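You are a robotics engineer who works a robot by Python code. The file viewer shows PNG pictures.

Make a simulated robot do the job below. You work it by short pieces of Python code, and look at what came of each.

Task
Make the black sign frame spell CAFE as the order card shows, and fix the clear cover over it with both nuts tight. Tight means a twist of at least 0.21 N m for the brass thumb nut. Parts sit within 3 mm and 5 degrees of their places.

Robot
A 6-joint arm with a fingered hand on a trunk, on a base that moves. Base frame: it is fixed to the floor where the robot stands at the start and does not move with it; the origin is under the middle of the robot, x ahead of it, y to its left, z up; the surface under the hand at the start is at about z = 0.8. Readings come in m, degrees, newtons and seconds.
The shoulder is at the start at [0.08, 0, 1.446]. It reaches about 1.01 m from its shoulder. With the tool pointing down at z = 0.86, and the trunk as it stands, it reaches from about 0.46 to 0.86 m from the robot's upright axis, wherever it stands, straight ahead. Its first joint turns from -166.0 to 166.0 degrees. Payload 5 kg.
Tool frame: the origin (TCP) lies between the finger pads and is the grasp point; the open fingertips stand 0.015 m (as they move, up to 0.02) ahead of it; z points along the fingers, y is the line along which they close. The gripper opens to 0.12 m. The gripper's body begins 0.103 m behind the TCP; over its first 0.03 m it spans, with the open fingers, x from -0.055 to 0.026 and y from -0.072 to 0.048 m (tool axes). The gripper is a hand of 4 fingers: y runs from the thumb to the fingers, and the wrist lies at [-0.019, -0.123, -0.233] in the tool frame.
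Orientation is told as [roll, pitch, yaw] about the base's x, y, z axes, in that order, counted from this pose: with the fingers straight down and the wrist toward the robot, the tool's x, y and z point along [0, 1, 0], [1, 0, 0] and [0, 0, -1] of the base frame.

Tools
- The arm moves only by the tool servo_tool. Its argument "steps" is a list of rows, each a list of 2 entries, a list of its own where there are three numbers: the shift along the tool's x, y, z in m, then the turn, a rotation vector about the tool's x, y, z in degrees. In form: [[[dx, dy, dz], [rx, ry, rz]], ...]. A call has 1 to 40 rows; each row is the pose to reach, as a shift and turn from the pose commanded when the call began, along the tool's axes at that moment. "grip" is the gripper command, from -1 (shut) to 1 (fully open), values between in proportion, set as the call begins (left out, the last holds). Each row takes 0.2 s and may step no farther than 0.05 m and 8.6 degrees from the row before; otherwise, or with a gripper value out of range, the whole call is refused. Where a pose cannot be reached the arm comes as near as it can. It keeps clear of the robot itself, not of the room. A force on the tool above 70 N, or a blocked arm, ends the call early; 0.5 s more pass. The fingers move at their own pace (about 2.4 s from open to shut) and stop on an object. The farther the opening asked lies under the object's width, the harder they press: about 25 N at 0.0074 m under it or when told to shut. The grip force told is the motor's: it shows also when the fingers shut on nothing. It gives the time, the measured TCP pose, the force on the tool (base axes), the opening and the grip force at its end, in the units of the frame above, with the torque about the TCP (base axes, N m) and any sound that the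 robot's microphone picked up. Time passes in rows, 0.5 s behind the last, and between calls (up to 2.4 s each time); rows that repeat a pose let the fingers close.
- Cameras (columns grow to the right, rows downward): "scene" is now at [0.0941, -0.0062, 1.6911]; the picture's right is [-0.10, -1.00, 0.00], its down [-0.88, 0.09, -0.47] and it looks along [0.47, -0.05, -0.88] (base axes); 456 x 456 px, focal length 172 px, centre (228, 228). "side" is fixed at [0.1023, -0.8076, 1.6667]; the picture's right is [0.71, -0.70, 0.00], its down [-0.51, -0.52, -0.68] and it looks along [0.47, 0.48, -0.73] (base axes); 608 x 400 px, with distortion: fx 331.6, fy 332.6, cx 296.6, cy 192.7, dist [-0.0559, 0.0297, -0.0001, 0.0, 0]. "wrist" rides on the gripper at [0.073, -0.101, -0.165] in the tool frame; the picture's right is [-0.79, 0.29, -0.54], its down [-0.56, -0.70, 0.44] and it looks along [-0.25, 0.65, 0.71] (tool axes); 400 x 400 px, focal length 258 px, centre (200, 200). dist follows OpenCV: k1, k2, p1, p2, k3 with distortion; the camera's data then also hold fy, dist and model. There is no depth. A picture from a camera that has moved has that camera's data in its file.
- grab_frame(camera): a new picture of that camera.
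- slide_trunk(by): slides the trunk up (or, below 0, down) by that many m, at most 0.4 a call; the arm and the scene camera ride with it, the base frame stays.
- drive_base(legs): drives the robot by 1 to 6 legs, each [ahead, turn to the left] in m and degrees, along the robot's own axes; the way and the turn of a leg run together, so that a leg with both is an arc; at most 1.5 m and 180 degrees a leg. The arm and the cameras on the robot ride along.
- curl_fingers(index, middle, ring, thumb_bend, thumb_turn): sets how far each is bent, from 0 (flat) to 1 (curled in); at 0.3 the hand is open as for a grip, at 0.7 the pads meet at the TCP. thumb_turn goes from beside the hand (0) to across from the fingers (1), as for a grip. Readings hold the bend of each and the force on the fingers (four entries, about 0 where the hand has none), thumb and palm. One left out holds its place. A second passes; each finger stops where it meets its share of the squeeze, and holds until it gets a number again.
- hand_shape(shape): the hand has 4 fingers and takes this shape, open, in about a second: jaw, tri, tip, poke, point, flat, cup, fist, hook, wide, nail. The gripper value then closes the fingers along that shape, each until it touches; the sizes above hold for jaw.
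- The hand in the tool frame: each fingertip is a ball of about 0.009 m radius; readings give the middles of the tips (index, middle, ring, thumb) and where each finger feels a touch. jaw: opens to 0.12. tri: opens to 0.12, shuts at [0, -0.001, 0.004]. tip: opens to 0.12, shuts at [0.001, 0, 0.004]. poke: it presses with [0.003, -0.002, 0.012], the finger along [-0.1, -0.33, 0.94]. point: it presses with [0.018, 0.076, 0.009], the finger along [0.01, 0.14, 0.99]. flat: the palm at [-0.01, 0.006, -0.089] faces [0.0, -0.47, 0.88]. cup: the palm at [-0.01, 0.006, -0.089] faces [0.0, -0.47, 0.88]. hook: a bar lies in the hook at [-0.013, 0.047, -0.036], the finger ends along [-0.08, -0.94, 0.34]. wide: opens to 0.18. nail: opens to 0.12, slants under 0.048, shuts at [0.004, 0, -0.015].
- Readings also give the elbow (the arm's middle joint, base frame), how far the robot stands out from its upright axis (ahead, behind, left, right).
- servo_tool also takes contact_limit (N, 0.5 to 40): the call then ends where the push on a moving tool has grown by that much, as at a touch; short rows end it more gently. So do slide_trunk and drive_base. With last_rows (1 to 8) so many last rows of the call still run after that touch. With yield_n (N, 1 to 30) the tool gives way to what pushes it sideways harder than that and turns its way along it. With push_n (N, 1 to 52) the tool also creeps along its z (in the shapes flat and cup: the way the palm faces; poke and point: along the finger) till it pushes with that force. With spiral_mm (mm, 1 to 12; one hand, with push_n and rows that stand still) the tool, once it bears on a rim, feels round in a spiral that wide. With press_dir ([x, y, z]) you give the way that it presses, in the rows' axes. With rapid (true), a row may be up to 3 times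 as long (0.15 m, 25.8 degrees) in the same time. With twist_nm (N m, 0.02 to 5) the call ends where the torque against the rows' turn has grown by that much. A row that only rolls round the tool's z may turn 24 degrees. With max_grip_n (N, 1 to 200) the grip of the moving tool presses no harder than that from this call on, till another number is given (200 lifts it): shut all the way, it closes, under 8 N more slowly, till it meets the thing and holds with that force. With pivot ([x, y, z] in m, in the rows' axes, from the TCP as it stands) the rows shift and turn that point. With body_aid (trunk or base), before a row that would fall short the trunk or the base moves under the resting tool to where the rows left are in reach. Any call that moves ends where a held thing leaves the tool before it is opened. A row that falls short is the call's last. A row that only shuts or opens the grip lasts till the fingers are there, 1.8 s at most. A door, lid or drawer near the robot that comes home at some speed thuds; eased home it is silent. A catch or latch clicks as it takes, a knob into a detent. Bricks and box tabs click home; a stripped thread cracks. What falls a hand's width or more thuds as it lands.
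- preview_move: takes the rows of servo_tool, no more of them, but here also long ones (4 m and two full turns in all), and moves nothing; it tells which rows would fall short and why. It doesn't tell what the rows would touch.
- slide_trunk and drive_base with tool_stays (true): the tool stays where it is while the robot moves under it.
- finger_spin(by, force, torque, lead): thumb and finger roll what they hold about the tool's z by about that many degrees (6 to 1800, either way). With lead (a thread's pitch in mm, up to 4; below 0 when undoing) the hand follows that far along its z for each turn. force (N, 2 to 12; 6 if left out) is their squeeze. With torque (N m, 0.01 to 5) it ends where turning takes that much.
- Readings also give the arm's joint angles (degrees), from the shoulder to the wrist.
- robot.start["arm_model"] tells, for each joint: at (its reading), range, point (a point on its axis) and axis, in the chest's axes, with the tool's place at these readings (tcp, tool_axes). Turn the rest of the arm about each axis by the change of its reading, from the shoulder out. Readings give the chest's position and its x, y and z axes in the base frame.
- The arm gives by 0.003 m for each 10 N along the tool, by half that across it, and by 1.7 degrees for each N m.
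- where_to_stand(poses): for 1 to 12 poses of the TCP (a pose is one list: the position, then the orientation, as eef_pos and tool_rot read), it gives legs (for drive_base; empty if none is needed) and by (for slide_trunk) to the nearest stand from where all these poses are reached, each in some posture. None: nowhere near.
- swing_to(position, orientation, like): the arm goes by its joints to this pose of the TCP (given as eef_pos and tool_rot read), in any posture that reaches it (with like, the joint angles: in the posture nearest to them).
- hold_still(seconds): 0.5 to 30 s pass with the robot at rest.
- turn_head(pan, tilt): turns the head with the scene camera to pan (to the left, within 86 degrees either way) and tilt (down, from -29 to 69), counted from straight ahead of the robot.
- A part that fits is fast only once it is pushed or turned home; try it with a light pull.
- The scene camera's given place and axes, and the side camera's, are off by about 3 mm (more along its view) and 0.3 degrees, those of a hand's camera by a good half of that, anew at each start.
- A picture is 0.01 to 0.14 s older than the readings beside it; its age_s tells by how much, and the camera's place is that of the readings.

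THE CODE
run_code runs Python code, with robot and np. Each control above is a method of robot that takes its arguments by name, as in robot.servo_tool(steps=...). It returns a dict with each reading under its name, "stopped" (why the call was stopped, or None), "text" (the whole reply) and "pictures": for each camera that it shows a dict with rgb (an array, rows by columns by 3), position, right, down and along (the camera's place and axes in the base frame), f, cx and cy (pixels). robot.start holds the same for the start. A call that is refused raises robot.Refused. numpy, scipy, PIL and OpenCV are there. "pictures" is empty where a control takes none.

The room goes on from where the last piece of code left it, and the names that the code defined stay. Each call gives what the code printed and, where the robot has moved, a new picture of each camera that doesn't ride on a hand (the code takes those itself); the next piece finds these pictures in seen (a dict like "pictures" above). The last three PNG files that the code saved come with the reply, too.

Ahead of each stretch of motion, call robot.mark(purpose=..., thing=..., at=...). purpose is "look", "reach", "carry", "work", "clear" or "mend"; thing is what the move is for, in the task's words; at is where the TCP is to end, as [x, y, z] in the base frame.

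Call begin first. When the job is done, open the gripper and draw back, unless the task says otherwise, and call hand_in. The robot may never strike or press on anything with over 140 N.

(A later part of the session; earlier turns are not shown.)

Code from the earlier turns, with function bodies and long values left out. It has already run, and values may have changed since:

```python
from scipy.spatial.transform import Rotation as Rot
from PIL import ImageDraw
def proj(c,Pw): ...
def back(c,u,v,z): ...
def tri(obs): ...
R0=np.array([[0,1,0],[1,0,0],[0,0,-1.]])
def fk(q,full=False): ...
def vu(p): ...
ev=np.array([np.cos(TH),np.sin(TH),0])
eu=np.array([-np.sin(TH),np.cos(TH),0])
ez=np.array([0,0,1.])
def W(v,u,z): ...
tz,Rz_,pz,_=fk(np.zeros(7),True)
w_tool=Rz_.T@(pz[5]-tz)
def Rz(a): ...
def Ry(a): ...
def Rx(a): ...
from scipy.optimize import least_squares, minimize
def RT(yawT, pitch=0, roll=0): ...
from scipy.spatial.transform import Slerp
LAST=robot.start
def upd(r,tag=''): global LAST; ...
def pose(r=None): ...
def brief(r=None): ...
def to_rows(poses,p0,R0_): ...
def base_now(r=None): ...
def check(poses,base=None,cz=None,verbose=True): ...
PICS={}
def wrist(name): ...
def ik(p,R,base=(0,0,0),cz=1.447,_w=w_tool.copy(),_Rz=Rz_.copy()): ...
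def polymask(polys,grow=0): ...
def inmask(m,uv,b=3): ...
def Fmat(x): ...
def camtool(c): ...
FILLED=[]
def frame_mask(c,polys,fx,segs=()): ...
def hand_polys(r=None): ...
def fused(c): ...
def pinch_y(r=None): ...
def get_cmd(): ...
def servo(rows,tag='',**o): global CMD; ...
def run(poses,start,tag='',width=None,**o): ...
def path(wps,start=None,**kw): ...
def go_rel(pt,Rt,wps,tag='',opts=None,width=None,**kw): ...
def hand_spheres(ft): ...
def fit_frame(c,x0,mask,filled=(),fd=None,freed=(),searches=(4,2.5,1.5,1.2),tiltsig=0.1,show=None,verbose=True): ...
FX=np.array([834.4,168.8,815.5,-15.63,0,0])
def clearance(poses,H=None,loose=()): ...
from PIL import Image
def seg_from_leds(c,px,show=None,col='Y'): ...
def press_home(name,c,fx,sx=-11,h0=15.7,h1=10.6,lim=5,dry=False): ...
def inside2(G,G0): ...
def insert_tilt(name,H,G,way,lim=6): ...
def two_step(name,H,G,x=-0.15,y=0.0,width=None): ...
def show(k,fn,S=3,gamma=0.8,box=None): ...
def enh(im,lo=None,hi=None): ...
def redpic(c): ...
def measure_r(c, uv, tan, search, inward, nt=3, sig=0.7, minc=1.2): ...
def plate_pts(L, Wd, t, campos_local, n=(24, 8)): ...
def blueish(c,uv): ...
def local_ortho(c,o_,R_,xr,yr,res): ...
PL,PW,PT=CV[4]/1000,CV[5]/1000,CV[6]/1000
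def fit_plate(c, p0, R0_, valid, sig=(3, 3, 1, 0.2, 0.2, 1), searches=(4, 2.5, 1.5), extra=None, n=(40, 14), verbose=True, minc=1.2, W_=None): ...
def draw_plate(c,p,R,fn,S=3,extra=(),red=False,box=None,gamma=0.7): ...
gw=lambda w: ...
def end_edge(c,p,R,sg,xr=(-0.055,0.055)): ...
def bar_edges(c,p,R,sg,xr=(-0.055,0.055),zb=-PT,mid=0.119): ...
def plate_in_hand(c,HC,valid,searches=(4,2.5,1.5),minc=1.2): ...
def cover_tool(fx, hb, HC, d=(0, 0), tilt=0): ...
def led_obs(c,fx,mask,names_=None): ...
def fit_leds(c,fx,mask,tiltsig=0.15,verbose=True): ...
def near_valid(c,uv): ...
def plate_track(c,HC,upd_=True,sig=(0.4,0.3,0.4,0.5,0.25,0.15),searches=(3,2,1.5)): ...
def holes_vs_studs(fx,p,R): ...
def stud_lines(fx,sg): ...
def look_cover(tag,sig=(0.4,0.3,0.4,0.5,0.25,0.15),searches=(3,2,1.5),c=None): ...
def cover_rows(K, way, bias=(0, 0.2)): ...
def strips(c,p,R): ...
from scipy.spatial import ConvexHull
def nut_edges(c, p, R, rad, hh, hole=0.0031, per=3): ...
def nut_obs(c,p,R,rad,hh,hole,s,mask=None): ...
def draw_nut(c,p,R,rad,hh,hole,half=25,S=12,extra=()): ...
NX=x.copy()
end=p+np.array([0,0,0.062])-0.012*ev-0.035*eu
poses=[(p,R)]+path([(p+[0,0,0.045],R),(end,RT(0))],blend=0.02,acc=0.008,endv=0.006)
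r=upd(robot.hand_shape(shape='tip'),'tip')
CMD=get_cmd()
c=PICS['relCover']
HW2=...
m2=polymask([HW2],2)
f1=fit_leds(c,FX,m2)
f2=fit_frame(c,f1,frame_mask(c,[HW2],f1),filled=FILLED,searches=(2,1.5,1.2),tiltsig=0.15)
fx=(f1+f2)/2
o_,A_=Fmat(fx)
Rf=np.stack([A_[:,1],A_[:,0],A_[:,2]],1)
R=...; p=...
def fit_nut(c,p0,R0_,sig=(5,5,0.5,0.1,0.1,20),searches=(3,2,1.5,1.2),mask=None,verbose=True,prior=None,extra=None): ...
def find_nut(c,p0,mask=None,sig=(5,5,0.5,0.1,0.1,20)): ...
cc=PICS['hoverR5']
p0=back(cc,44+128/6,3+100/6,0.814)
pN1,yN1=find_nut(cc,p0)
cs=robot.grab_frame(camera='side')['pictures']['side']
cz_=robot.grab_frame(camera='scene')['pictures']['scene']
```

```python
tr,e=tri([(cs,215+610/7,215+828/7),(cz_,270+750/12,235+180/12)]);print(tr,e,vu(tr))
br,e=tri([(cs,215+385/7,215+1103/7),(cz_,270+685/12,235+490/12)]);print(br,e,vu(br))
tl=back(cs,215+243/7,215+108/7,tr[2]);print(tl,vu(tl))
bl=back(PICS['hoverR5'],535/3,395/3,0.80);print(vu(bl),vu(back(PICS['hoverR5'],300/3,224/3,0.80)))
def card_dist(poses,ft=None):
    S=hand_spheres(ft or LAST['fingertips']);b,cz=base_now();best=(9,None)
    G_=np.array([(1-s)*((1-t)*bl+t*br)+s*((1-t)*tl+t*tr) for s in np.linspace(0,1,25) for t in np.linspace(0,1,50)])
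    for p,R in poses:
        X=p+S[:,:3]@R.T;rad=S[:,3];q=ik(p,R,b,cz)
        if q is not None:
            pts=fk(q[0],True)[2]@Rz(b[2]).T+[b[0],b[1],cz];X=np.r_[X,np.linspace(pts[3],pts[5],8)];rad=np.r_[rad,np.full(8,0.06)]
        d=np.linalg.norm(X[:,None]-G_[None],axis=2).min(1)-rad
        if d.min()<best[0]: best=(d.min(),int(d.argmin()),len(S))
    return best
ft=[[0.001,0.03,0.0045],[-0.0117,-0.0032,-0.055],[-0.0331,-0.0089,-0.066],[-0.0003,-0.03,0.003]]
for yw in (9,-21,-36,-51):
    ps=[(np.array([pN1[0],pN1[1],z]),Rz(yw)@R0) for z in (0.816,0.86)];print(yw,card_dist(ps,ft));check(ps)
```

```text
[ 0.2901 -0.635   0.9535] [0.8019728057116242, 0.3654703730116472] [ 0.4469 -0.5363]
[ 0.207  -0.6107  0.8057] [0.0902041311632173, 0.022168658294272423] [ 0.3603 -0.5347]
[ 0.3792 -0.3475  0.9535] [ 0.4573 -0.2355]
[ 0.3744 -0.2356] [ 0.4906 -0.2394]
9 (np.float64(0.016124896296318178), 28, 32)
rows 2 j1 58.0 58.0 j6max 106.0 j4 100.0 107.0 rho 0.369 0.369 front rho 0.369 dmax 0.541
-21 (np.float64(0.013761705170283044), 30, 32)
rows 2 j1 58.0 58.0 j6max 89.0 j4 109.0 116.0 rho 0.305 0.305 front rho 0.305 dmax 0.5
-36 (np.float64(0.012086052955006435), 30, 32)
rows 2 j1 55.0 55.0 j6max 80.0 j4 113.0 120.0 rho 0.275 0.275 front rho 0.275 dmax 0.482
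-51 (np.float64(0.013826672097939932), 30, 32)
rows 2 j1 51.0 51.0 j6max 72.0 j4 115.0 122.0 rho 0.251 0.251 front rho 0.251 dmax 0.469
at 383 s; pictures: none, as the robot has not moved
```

```python
am=robot.start['arm_model'];print(am if len(str(am))<2500 else list(am))
b,cz=base_now();p,R=pose();q=ik(p,R,b,cz)[0];pts=fk(q,True)[2]@Rz(b[2]).T+[b[0],b[1],cz]
print(((pts-p)@R).round(4));print(Rz_.round(3),w_tool)
cs=robot.grab_frame(camera='side')['pictures']['side']
print([k for k,v in PICS.items() if v['rgb'].shape[1]==608])
box=(195,45,295,135);S=11
I=Image.fromarray((255*(cs['rgb']/255.)**0.7).astype(np.uint8)).crop(box).resize(((box[2]-box[0])*S,(box[3]-box[1])*S),Image.BICUBIC);D=ImageDraw.Draw(I)
for X,col in [([0,0,0],'lime'),(w_tool,'red'),([0.072,-0.102,-0.165],'cyan'),([-0.019,-0.097,-0.1375],'yellow')]:
    u=(proj(cs,p+R@np.array(X))-box[:2])*S;D.ellipse([u[0]-4,u[1]-4,u[0]+4,u[1]+4],fill=col)
I.save('a.png')
```

```text
{'at': [-51.39, 17.92, 0.0, 115.6, -29.28, -106.07, 36.27], 'range': [[-164.0, 164.0], [-66.0, 124.0], [0.0, 0.0], [2.0, 147.0], [-164.0, 164.0], [-115.0, 115.0], [-172.0, 172.0]], 'point': [[0.0799, -0.0002, 0.1051], [0.0799, -0.0002, 0.0001], [0.1034, 0.0292, -0.1161], [0.1811, 0.1265, -0.3754], [0.2469, 0.209, -0.3286], [0.3515, 0.3399, -0.1694], [0.3937, 0.34, -0.2253]], 'axis': [[0.0001, 0.0001, -1.0], [0.7814, -0.624, 0.0], [0.0, 0.0, 0.0], [0.7814, -0.624, 0.0], [0.4525, 0.5666, 0.6886], [0.4714, -0.8075, 0.3547], [0.6021, 0.0008, -0.7984]], 'slides': [False, False, False, False, False, False, False], 'tcp': [0.4745, 0.3597, -0.4023], 'tool_axes': [[0.0013, 1.0, 0.0019], [1.0, -0.0013, 0.0004], [0.0004, 0.0019, -1.0]]}
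[[-0.3368 -0.4204 -0.6607]
 [-0.3369 -0.42   -0.5557]
 [-0.3235 -0.4069 -0.435 ]
 [-0.2643 -0.3503 -0.1593]
 [-0.1798 -0.2717 -0.158 ]
 [-0.0197 -0.1229 -0.2331]
 [-0.0196 -0.0807 -0.1772]]
[[ 0.     0.799 -0.602]
 [ 1.     0.     0.   ]
 [ 0.    -0.602 -0.799]] [-0.0195 -0.1229 -0.233 ]
[]
at 383 s; pictures: a.png
```

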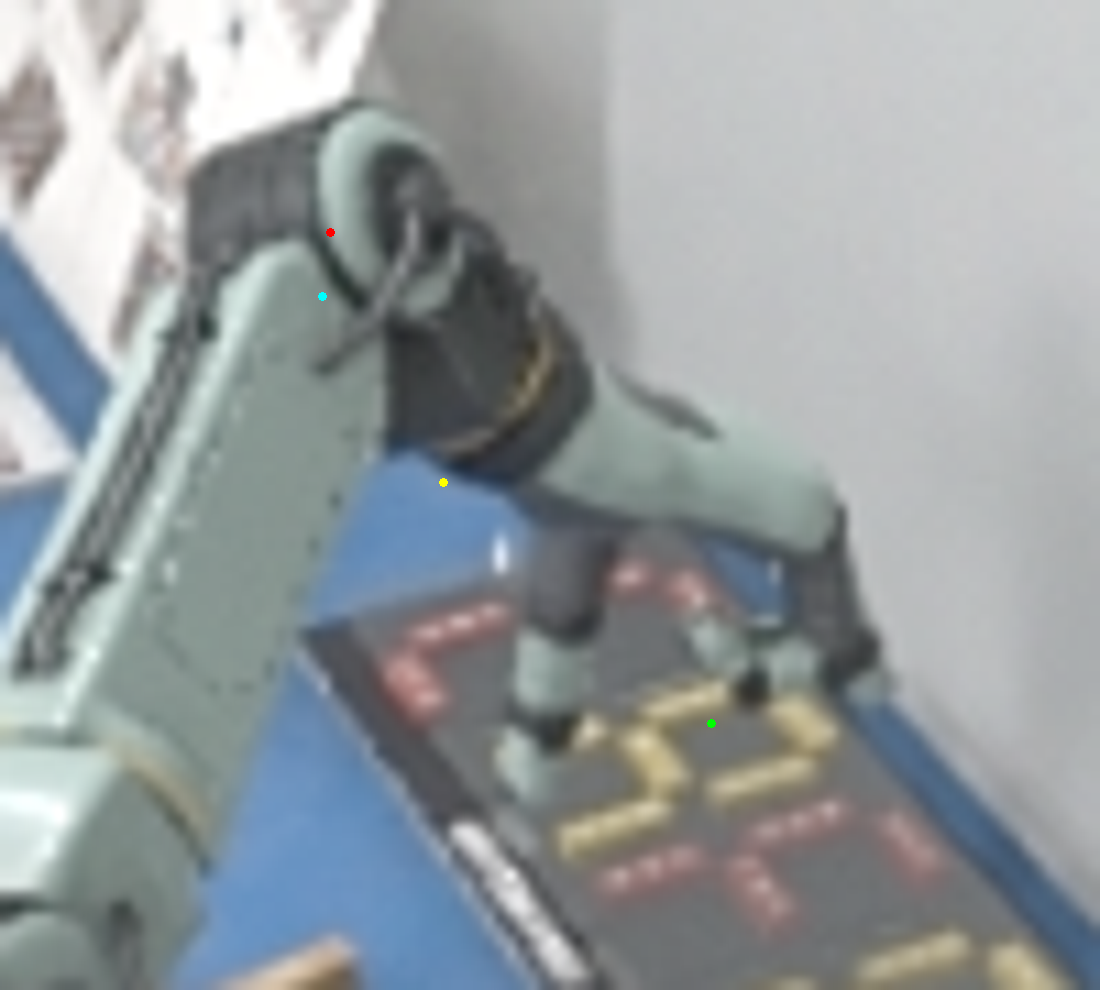

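```python
_hs0=hand_spheres
def hand_spheres(ft):
    ax=np.array([0,0.602,0.799]);w=np.array([-0.0195,-0.1229,-0.233])
    return np.r_[_hs0(ft),[np.r_[w+ax*d,0.04] for d in (0.045,0.07,0.095)]]
for yw,ln in ((-111,0),(-111,-4),(-141,0)):
    Rg=Rz(yw)@Rx(ln)@R0;pg=np.array([pN1[0],pN1[1],0.816])
    poses=path([(W(0.735,0.05,0.90),RT(-35)),(pg+[0,0,0.085]+0.02*ev,Rg),(pg+[0,0,0.042],Rg)],blend=[0.12,0.04])+[(pg+[0,0,0.02],Rg),(pg,Rg)]
    print(yw,ln,card_dist(poses,ft),clearance(poses));check(poses);print(robot.preview_move(steps=to_rows(poses,*CMD))['text'][:420]);print(ik(pg,Rg,*base_now()))
```

```text
-111 0 (np.float64(0.03483595386595722), 22, 35) {'seg': 50.6, 'stud': 58.6, 'wall': 44.7, 'card': 22.7}
rows 22 j1 -61.0 23.0 j6max 92.0 j4 102.0 128.0 rho 0.25 0.425 front rho 0.25 dmax 0.534
would fall short: row 13, 14, 15, 16, 17, 18, 19, 20, 21, 22 (row 13: the arm would meet the robot's body; short by 0.033 m and 6.0 degrees; the last pose is in reach with the trunk moved by -0.05 m; with body_aid the robot looks for a place from which the rows are in reach)
fingertips at the last pose, as now bent (base frame): [[0.438, -0.469, 0.813], [0.453, -0.396, 0.869], [0.435, -0.385, 0.875], [0.49, -0.339, 0
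(array([ 22.711 , -16.4211,   0.    , 113.7886, -31.7858, -78.1273,  60.214 ]), np.float64(0.26406444396740414), np.float64(0.47623876389058317))
-111 -4 (np.float64(0.04220869795977038), 22, 35) {'seg': 50.6, 'stud': 58.6, 'wall': 44.7, 'card': 27.0}
rows 22 j1 -61.0 21.0 j6max 96.0 j4 102.0 128.0 rho 0.259 0.425 front rho 0.259 dmax 0.534
every row is in reach
fingertips at the last pose, as now bent (base frame): [[0.438, -0.469, 0.813], [0.457, -0.398, 0.87], [0.439, -0.387, 0.877], [0.49, -0.339, 0.814]]
(array([ 20.9772, -14.4082,   0.    , 112.3258, -33.8482, -82.28  ,  59.2473]), np.float64(0.2781501963687088), np.float64(0.4835429476834343))
-141 0 (np.float64(0.02501266351584966), 22, 35) {'seg': 50.6, 'stud': 58.5, 'wall': 44.7, 'card': 13.8}
rows 25 j1 -61.0 18.0 j6max 112.0 j4 102.0 125.0 rho 0.278 0.425 front rho 0.278 dmax 0.534
every row is in reach
fingertips at the last pose, as now bent (base frame): [[0.409, -0.448, 0.813], [0.459, -0.393, 0.869], [0.448, -0.374, 0.875], [0.519, -0.361, 0.814]]
(array([ 17.8674,  -7.9968,   0.    , 106.5527, -37.4599, -99.0838,  87.8047]), np.float64(0.32355007578649064), np.float64(0.5116228896420294))
at 383 s; pictures: scene, side
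```

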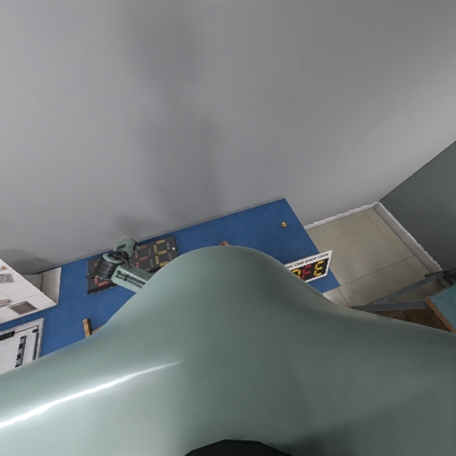

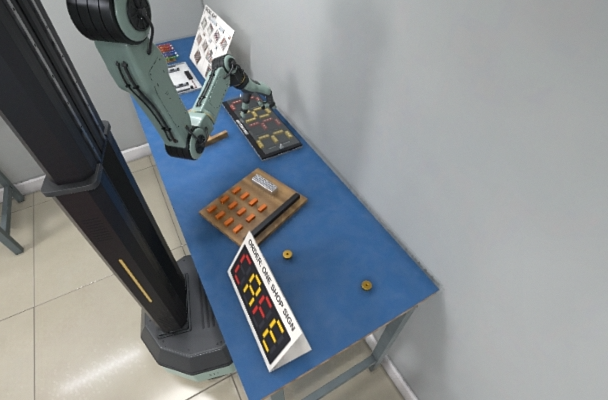

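```python
NPITCH=-2.0
Rg=Rz(-141)@Ry(NPITCH)@R0;pg=np.array([pN1[0],pN1[1],0.8157])
poses=path([(W(0.735,0.05,0.90),RT(-35)),(pg+[0,0,0.075]+0.02*ev,Rg),(pg+[0,0,0.036],Rg)],blend=[0.12,0.035])
print(card_dist(poses+[(pg,Rg)],ft),clearance(poses))
robot.mark(purpose='reach',thing='brass thumb nut',at=[float(x) for x in pg])
r=run(poses,CMD,'hover N1',width=0.044);print(r['fingertips'])
c=wrist('hoverN1');hp,ix=hand_polys();pN,yN=find_nut(c,pN1,polymask(hp+[ix],2))
draw_nut(c,pN,Rz(yN),*(NX[4:7]/1000),half=35,S=10).save('b.png');show(c,'a.png',S=2)
```

```text
(np.float64(0.026592237086195764), 22, 35) {'seg': 50.6, 'stud': 58.5, 'wall': 44.7, 'card': 15.0}
rows 23 j1 -61.0 16.0 j6max 111.0 j4 102.0 124.0 rho 0.279 0.425 front rho 0.279 dmax 0.534
t 388.1 vu [ 0.5546 -0.2689] z 0.8528 rot [0.1, -2.0, -140.6] F [0.0, 0.0, -0.1] w 0.0452 gf 0.0 stop None snd []
   meas-cmd mm [ 1.3 -0.9  1.1] joints [-0.1   0.01  0.    0.08  0.02  0.14 -0.13]
[[0.0, 0.0308, 0.0045], [-0.0106, -0.0047, -0.0548], [-0.0331, -0.0066, -0.0644], [-0.0004, -0.0316, 0.0029]]
nut at [ 0.4639 -0.4031  0.8144] corner yaw 20.5 cost 0.12
at 388 s; pictures: scene, side, b.png, a.png
```

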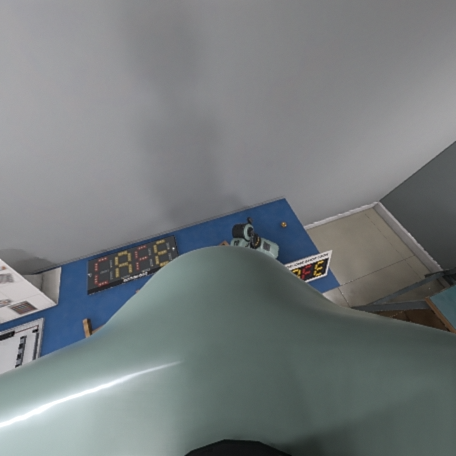

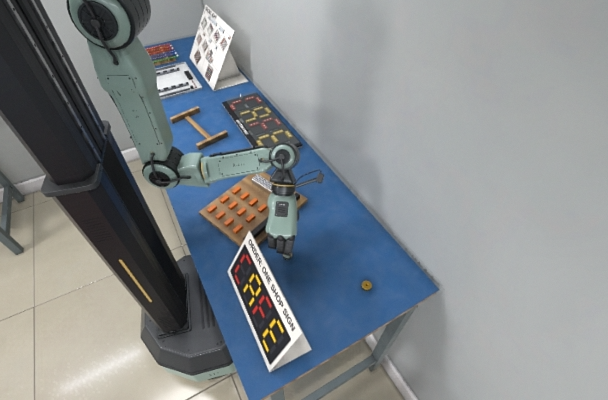

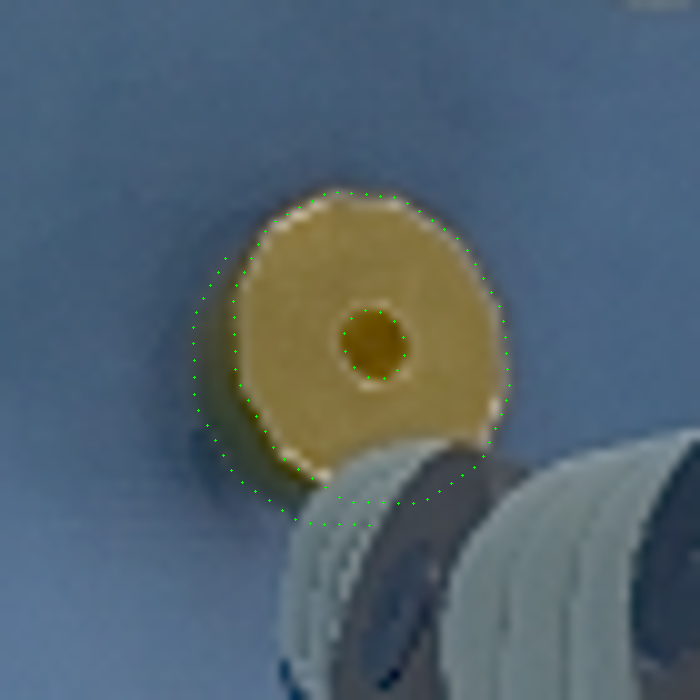

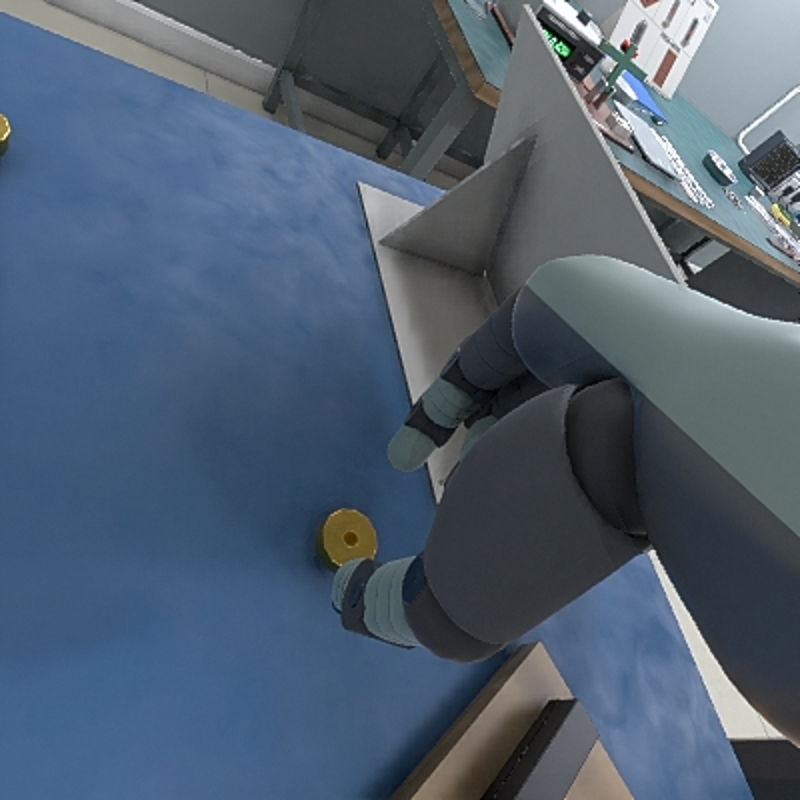

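```python
def nut_down(c,pN,yaw,tag,depth=0.0022):
    pt,Rt=camtool(c);pf,_=fused(c);Rg=Rz(yaw)@Ry(NPITCH)@R0;off=np.array([0.0004,-0.0008,0.0038])
    tgt=np.array([pN[0],pN[1],0.8140-depth])-Rg@off;start=np.array([pt[0],pt[1],(CMD[0][2]+pf[2])/2])
    r=go_rel(start,CMD[1],[(tgt+[0,0,0.012],Rg),(tgt,Rg)],tag='down '+tag,acc=0.009,endv=0.002,blend=0.008);print(r['fingertips'],r['finger forces'])
    c1=wrist('pre'+tag);hp,ix=hand_polys();p1,R1,_=fit_nut(c1,pN,Rz(yaw+15),sig=(5,5,1.0,0.15,0.15,8),mask=polymask(hp+[ix],1))
    pt1,Rt1=camtool(c1);print('nut top in tool',(Rt1.T@(p1-pt1)*1000).round(2),'fused z',fused(c1)[0][2].round(4));draw_nut(c1,p1,R1,*(NX[4:7]/1000),half=35,S=10).save('b.png');return c1,p1,R1
c1,p1,R1=nut_down(c,pN,-143,'N1')
```

```text
rows 4 j1 16.0 16.0 j6max 103.0 j4 105.0 110.0 rho 0.327 0.328 front rho 0.327 dmax 0.518
t 389.2 vu [ 0.5534 -0.2654] z 0.8164 rot [0.1, -2.0, -142.9] F [0.6, -1.0, 1.5] w 0.0452 gf 0.1 stop None snd []
   meas-cmd mm [ 3.1 -0.1  1. ] joints [-0.26  0.25  0.   -0.15  0.02 -0.01  0.02]
[[0.0, 0.0308, 0.0045], [-0.0106, -0.0047, -0.0548], [-0.0331, -0.0066, -0.0644], [-0.0004, -0.0316, 0.0029]] [0.0, 0.1, 0.0, 0.0, 1.0, 0.0]
nut [-0.14  0.6   0.45 -0.01  0.01  0.45] n 62 cost 7.3 sd [0.43 0.07 0.52 0.15 0.15 1.53]
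nut top in tool [-0.46  0.22  1.92] fused z 0.8166
at 389 s; pictures: scene, side, b.png
```

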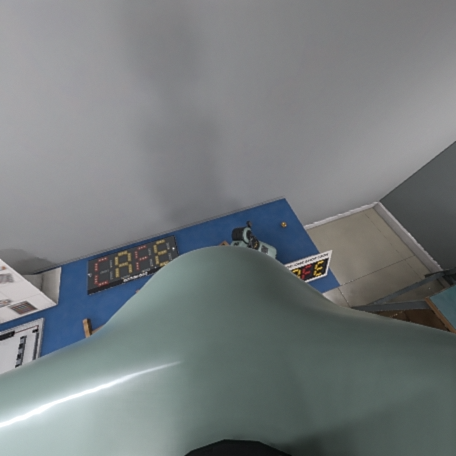

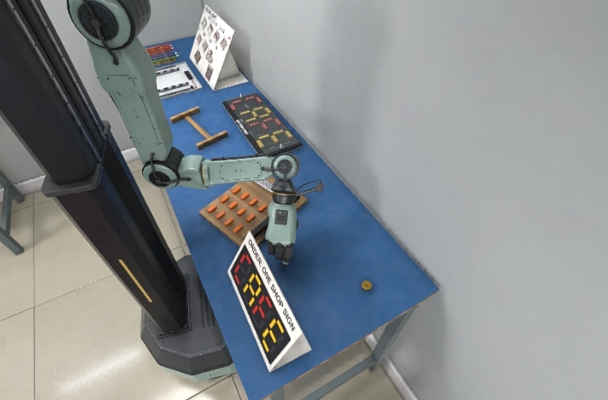

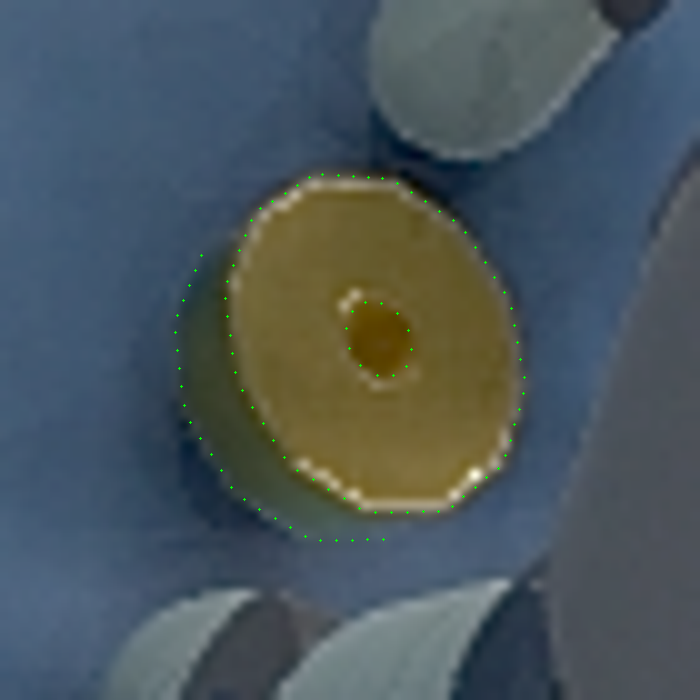

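```python
def nut_inhand(c,HN,tag='',zsig=0.6,show_='b.png',extra=(),searches=(3,2,1.5,1.2)):
    pt,Rt=camtool(c);hp,ix=hand_polys();y=pinch_y()
    ex=lambda p,R:[((Rt.T@(p-pt))[1]-y)*1000/0.6]
    p,R,_=fit_nut(c,pt+Rt@HN['p'],Rt@HN['R'],prior=(pt+Rt@HN['p0'],Rt@HN['R0']),sig=(3,3,zsig,3,3,10),mask=polymask(hp+[ix],1),searches=searches,extra=ex)
    HN['p']=Rt.T@(p-pt);HN['R']=Rt.T@R;ax=-HN['R'][:,2]
    print('  nut in hand',(HN['p']*1000).round(2),'axis leans x,y deg',np.degrees(ax[:2]).round(2),'pinch y',round(y*1000,2))
    if show_: draw_nut(c,p,R,*(NX[4:7]/1000),half=40,S=10,extra=extra).save(show_)
    return p,R
def nut_close(c1,p1,R1,tag,force=9):
    pt1,Rt1=camtool(c1);r=servo([[[0,0,0],[0,0,0]]],'close '+tag,grip=-1,max_grip_n=force);print(r['fingertips'],r.get('touch'),r['finger forces'])
    pin=Rt1.T@(p1-pt1);up=Rt1.T@ez;hz=0.5*(p1[2]-pt1[2])+0.5*(0.814-fused(c1)[0][2]);pin=pin+up*(hz-pin@up)
    HN=dict(p0=pin.copy(),p=pin.copy(),R0=Rt1.T@R1,R=Rt1.T@R1);HN['p'][1]=HN['p0'][1]=pinch_y()
    nut_inhand(wrist('grip'+tag),HN);return HN
HN=nut_close(c1,p1,R1,'N1')
```

```text
t 390.9 vu [ 0.5532 -0.2651] z 0.8162 rot [0.1, -2.0, -142.9] F [0.4, 0.6, -0.1] w 0.0249 gf 9.3 stop None snd []
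   meas-cmd mm [3.  0.2 0.8] joints [-0.26  0.25  0.   -0.15  0.02 -0.01  0.02]
[[0.0022, 0.0193, 0.0042], [-0.0112, -0.004, -0.0611], [-0.0328, -0.0077, -0.0716], [0.0002, -0.0235, 0.0027]] [[0.0003, 0.0132, 0.0038], None, None, [0.0011, -0.0158, 0.0039]] [8.2, 0.0, 0.0, 0.0, 8.7, 0.0]
nut [-0.02  0.15 -0.02  0.53  0.36 -0.99] n 45 cost 7.1 sd [0.37 0.1  0.48 1.25 0.84 2.15]
  nut in hand [-0.6  -1.89  2.26] axis leans x,y deg [-0.74 -2.02] pinch y -1.82
at 391 s; pictures: scene, side, b.png
```

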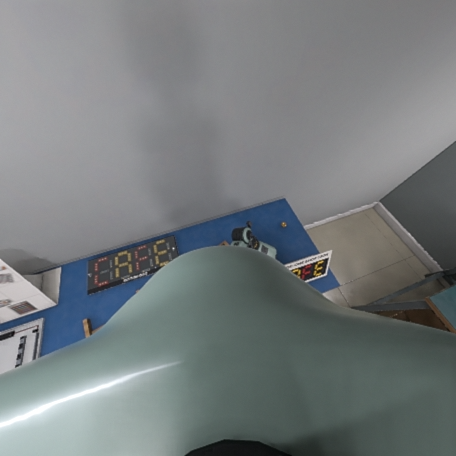

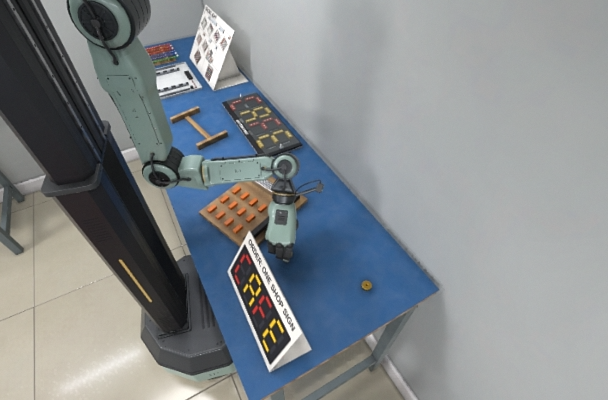

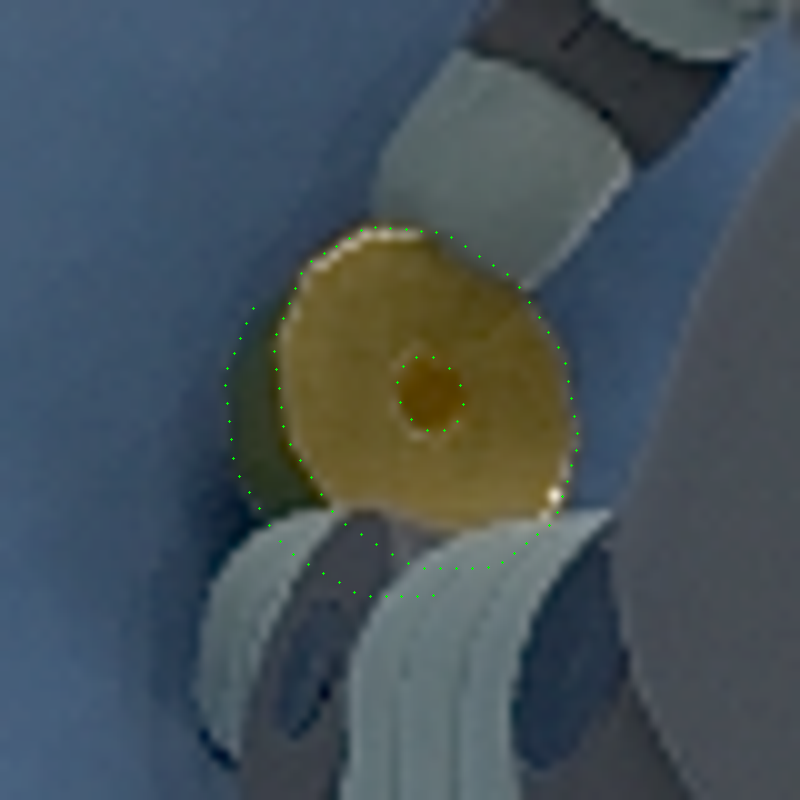

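```python
HST=0.0263
def nut_tool(fx,sg,HN,Rt,gap,d=(0,0),level=True):
    # tool pose with the nut upright and its underside gap mm above the stud's top; d: offset (a,b) in mm
    o,A=Fmat(fx);R=Rt
    if level:
        ax=Rt@HN['R'][:,2];v=np.cross(ax,A[:,2]);R=Rot.from_rotvec(v/np.linalg.norm(v)*np.arcsin(np.linalg.norm(v))).as_matrix()@Rt
    bt=o+A@np.array([sg*0.21+d[0]/1000,d[1]/1000,HST+gap/1000]);return bt-R@(HN['p']-0.014*HN['R'][:,2]),R
pg,Rg=nut_tool(FX,-1,HN,RT(-10),5.5);p,R=CMD
poses=path([(p+[0,0,0.075]+0.025*ev,R),(W(0.725,0.0,0.905),RT(-50)),(pg+[0,0,0.045],Rg),(pg+[0,0,0.007],Rg)],blend=[0.045,0.1,0.03],acc=0.012,endv=0.007)+[(pg+[0,0,d],Rg) for d in (0.004,0.0018,0)]
print(card_dist(poses),clearance(poses),pg)
robot.mark(purpose='carry',thing='brass thumb nut to the right stud',at=[float(x) for x in pg-[0,0,0.007]])
r=run(poses,CMD,'gate N1');print(r['fingertips'],r['finger forces'])
def nut_sil(c,p,R):
    th=np.radians(np.arange(12)*30.);V=np.c_[0.0145*np.cos(th),0.0145*np.sin(th),np.zeros(12)];V=np.r_[V,V-[0,0,0.008],V*0.5-[0,0,0.014]];uv=proj(c,p+V@R.T);return uv[ConvexHull(uv).vertices]
def look_nut(tag,sg,HN,c=None,fx0=None,leds=True):
    c=c or wrist(tag);pt,Rt=camtool(c);hp,ix=hand_polys();p,R=nut_inhand(c,HN,show_=None);polys=hp+[ix,nut_sil(c,p,R)]
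    f1=fit_leds(c,FX,polymask(polys,2),tiltsig=0.12) if leds else np.array(FX,float);f2=fit_frame(c,f1,frame_mask(c,polys,f1),filled=FILLED,searches=(2,1.5,1.2) if leds else (4,2.5,1.5,1.2),tiltsig=0.12);fx=(f1+f2)/2 if leds else f2
    o,A=Fmat(fx);e=A.T@(p-0.014*R[:,2]-o)*1000-[sg*210,0,HST*1000];tl_=np.degrees((A.T@R[:,2])[:2]);print('  nut underside against stud top (a,b,h)',e.round(2),'tilt',tl_.round(2))
    draw_nut(c,p,R,*(NX[4:7]/1000),half=50,S=9,extra=stud_lines(fx,sg)).save('b.png');show(c,'a.png',S=2,gamma=0.6)
    return dict(c=c,fx=fx,pt=pt,Rt=Rt,e=e,p=p,R=R,tilt=tl_)
K=look_nut('gateN1',-1,HN)
```

```text
(np.float64(0.03494388248319142), 22, 35) {'seg': 40.7, 'stud': 17.3, 'wall': 75.5, 'card': 16.0} [ 0.7797 -0.0337  0.8636]
rows 25 j1 -43.0 16.0 j6max 111.0 j4 107.0 124.0 rho 0.291 0.343 front rho 0.291 dmax 0.51
t 396.2 vu [0.7603 0.1725] z 0.8615 rot [0.7, -2.0, -25.2] F [-0.5, -0.1, -0.7] w 0.0251 gf 9.3 stop None snd []
   meas-cmd mm [-0.8  0.1 -2.1] joints [-0.   -0.07  0.   -0.05  0.08  0.02 -0.07]
[[0.0004, 0.0182, 0.0051], [-0.011, -0.0038, -0.0692], [-0.0331, -0.0043, -0.0771], [0.0012, -0.0226, 0.0025]] [7.8, 0.1, 0.0, 0.0, 8.0, 0.1]
nut [ 0.31  0.18  0.07  1.42 -0.87 -3.98] n 39 cost 3.2 sd [0.21 0.29 0.46 0.83 1.32 1.91]
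  nut in hand [-0.17 -1.61  2.19] axis leans x,y deg [ 1.55 -1.69] pinch y -1.6
leds [833.43 169.99 814.75 -15.58  -0.05   0.  ] n 17 rms px 0.29
frame [833.79 169.86 814.6  -15.62   0.01   0.01] n 115 mad 0.104
  nut underside against stud top (a,b,h) [1.57 0.5  4.5 ] tilt [-2.29 -0.64]
at 396 s; pictures: scene, side, b.png, a.png
```

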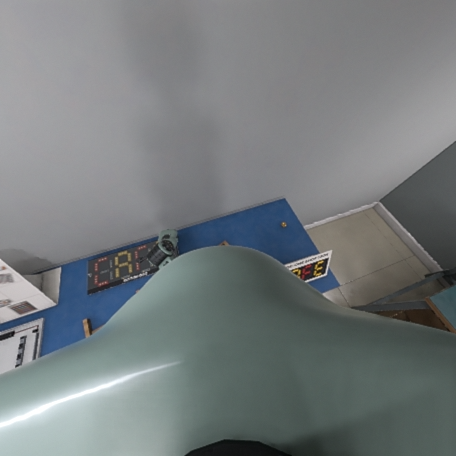

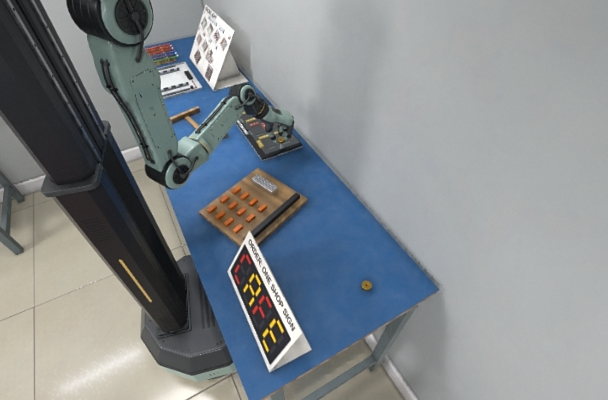

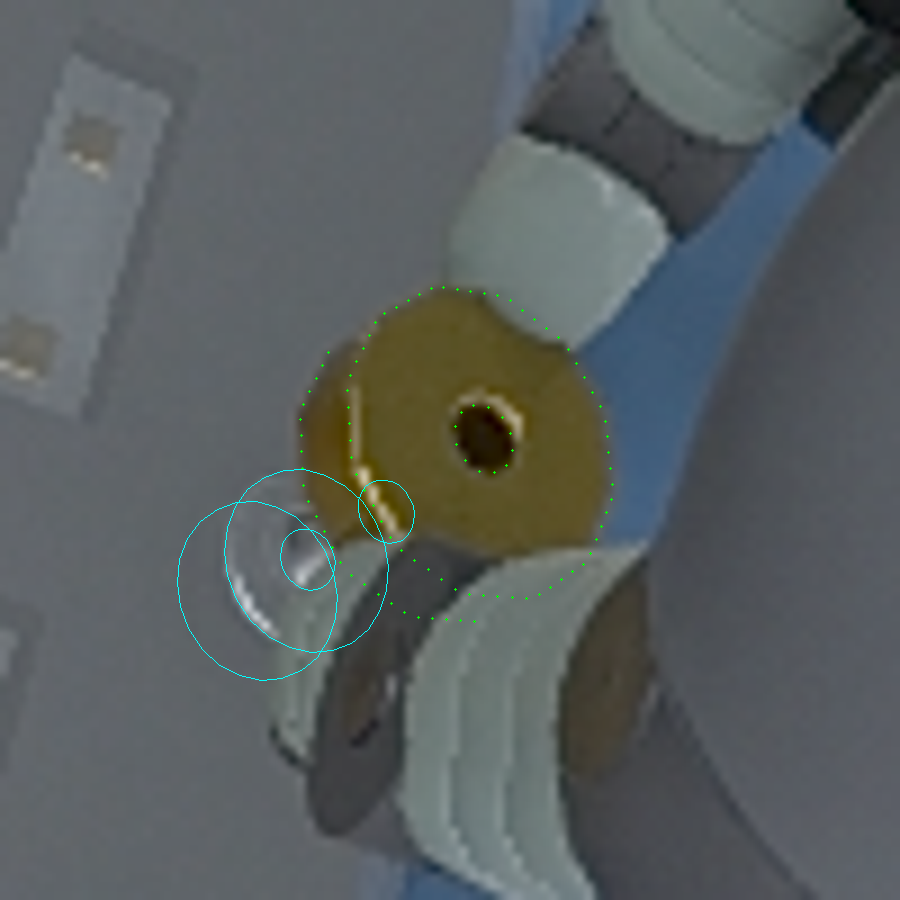

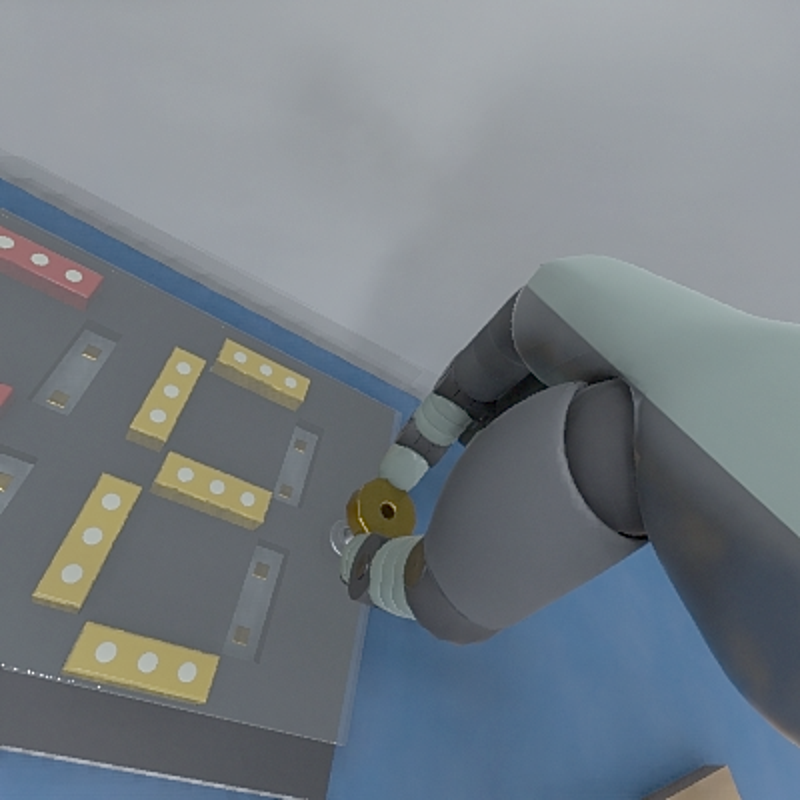

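```python
def mix_inhand(HN,lean=(0.5,-1.9)):
    # the nut's lean in the hand is poorly seen; hold it near what the pick gave
    H2=dict(HN);ax=-np.array([np.radians(lean[0]),np.radians(lean[1]),1.0]);ax/=np.linalg.norm(ax);v=np.cross(HN['R'][:,2],ax);H2['R']=Rot.from_rotvec(v).as_matrix()@HN['R'];return H2
def nut_rows(K,sg,HN,way,level=True):
    poses=[];prev=(K['pt'],K['Rt'])
    for gap,n in way:
        p,R=nut_tool(K['fx'],sg,HN,K['Rt'],gap,level=level);sl=Slerp([0,1],Rot.from_matrix([prev[1],R]))
        poses+=[(prev[0]+(p-prev[0])*k/n,sl(k/n).as_matrix()) for k in range(1,n+1)];prev=(p,R)
    return to_rows(poses,K['pt'],K['Rt'])
rows=nut_rows(K,-1,mix_inhand(HN),[(1.6,3)]);print(np.round(rows[-1][0],4),np.round(rows[-1][1],2))
r=servo(rows,'align N1',contact_limit=3)
K=look_nut('alignN1',-1,HN)
```

```text
[-0.001  -0.0003  0.0029] [ 0.04 -1.31 -0.04]
t 397.2 vu [0.7613 0.1725] z 0.8609 rot [-0.4, -1.8, -25.0] F [0.7, -0.7, -0.7] w 0.0251 gf 8.8 stop None snd []
   meas-cmd mm [0.8 0.7 0.2] joints [ 0.26  0.19  0.   -0.23  0.41  0.06 -0.23]
nut [ 0.28  0.24  0.19  1.4  -1.04 -3.77] n 39 cost 4.5 sd [0.21 0.3  0.46 0.81 1.44 2.1 ]
  nut in hand [-0.13 -1.66  2.05] axis leans x,y deg [ 1.61 -1.62] pinch y -1.71
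leds [834.19 168.84 814.52 -15.64  -0.08   0.  ] n 17 rms px 0.3
frame [834.46 168.7  814.56 -15.67   0.     0.  ] n 123 mad 0.113
  nut underside against stud top (a,b,h) [0.95 1.71 2.09] tilt [-1.15 -0.38]
at 397 s; pictures: scene, side, b.png, a.png
```

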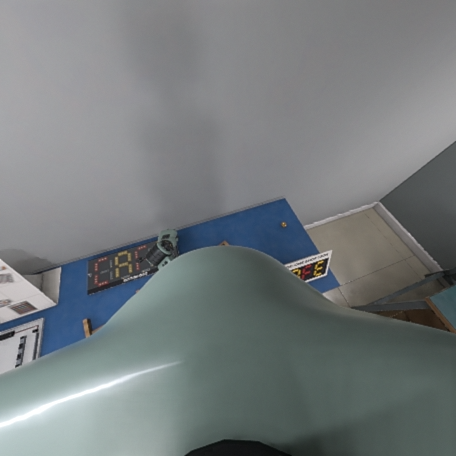

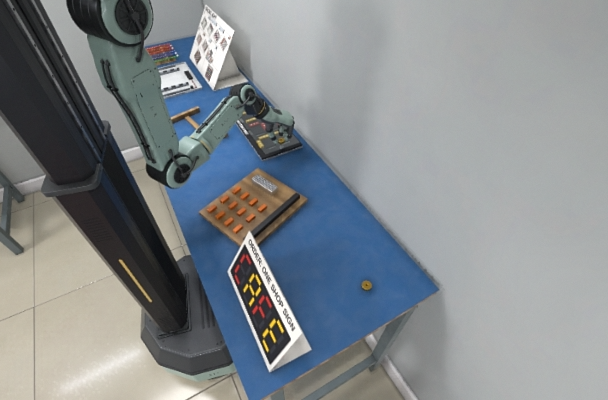

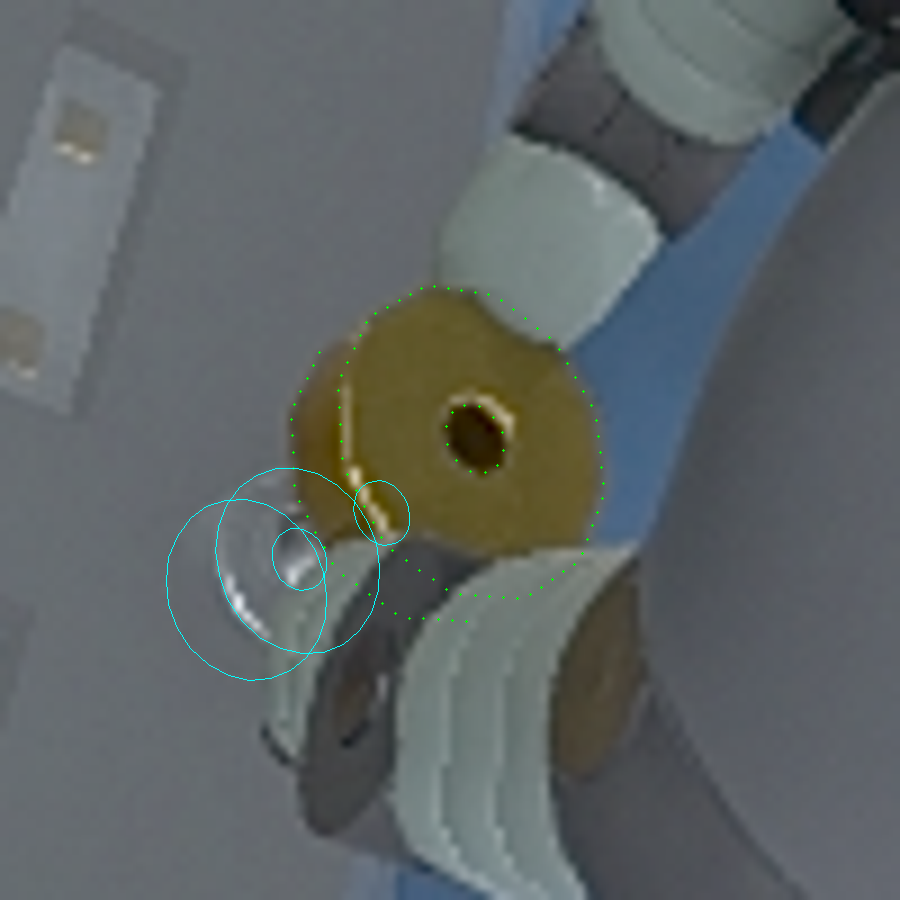

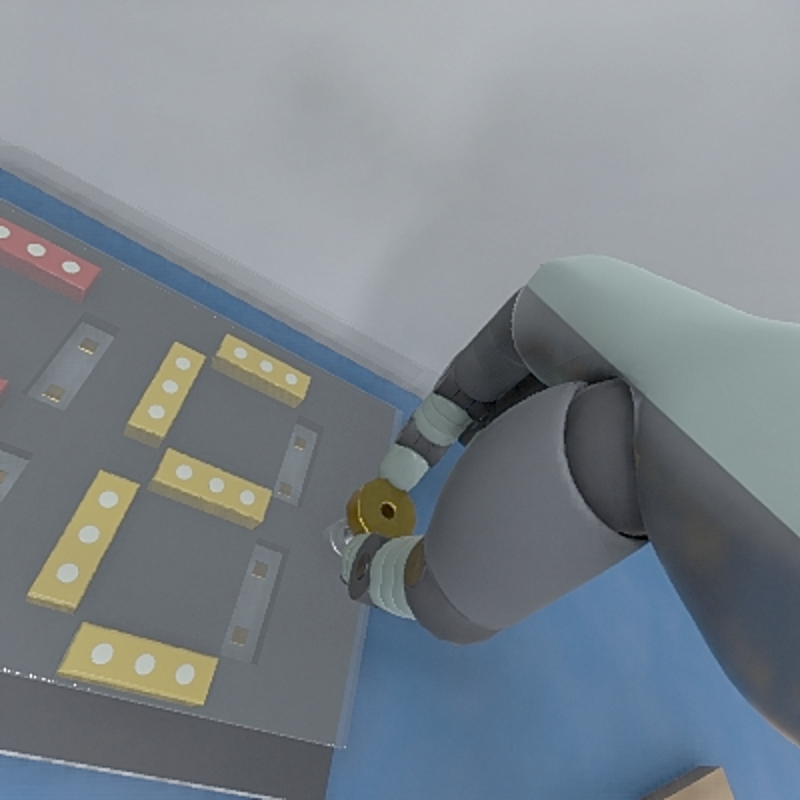

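```python
def nut_shift(K,way,tag,**o_):
    o,A=Fmat(K['fx']);rows=[[[float(x) for x in K['Rt'].T@(A@np.array(d)/1000)],[0.,0.,0.]] for d in way]
    r=servo(rows,tag,**o_);print('  ',r['torque'],r['finger forces'],r.get('touch'),r.get('sounds'));return r
r=nut_shift(K,[(-0.5,-1.1,-0.6),(-0.8,-1.75,-1.1)],'align N1 2',contact_limit=3)
K=look_nut('alignN1b',-1,HN)
```

```text
t 398.0 vu [0.7588 0.1714] z 0.8601 rot [-0.5, -1.7, -25.3] F [0.5, 0.3, -1.0] w 0.0252 gf 8.9 stop None snd []
   meas-cmd mm [-0.   0.6  0.5] joints [ 0.07  0.2   0.   -0.15  0.24 -0.11 -0.13]
   [-0.02, 0.0, -0.01] [8.0, 0.1, 0.0, 0.0, 8.3, 0.0] [[-0.0001, 0.0131, 0.0044], None, None, [0.0018, -0.0152, 0.0036]] None
nut [ 0.43 -0.06  0.19  1.73 -0.3  -2.34] n 39 cost 4.8 sd [0.21 0.3  0.46 0.81 1.32 1.99]
  nut in hand [-0.33 -1.39  2.07] axis leans x,y deg [ 1.62 -2.43] pinch y -1.76
leds [834.52 169.08 816.23 -15.55  -0.05   0.  ] n 17 rms px 0.28
frame [834.97 168.96 816.04 -15.62   0.04   0.01] n 127 mad 0.088
  nut underside against stud top (a,b,h) [ 0.41 -0.52  1.03] tilt [-1.4   0.46]
at 398 s; pictures: scene, side, b.png, a.png
```

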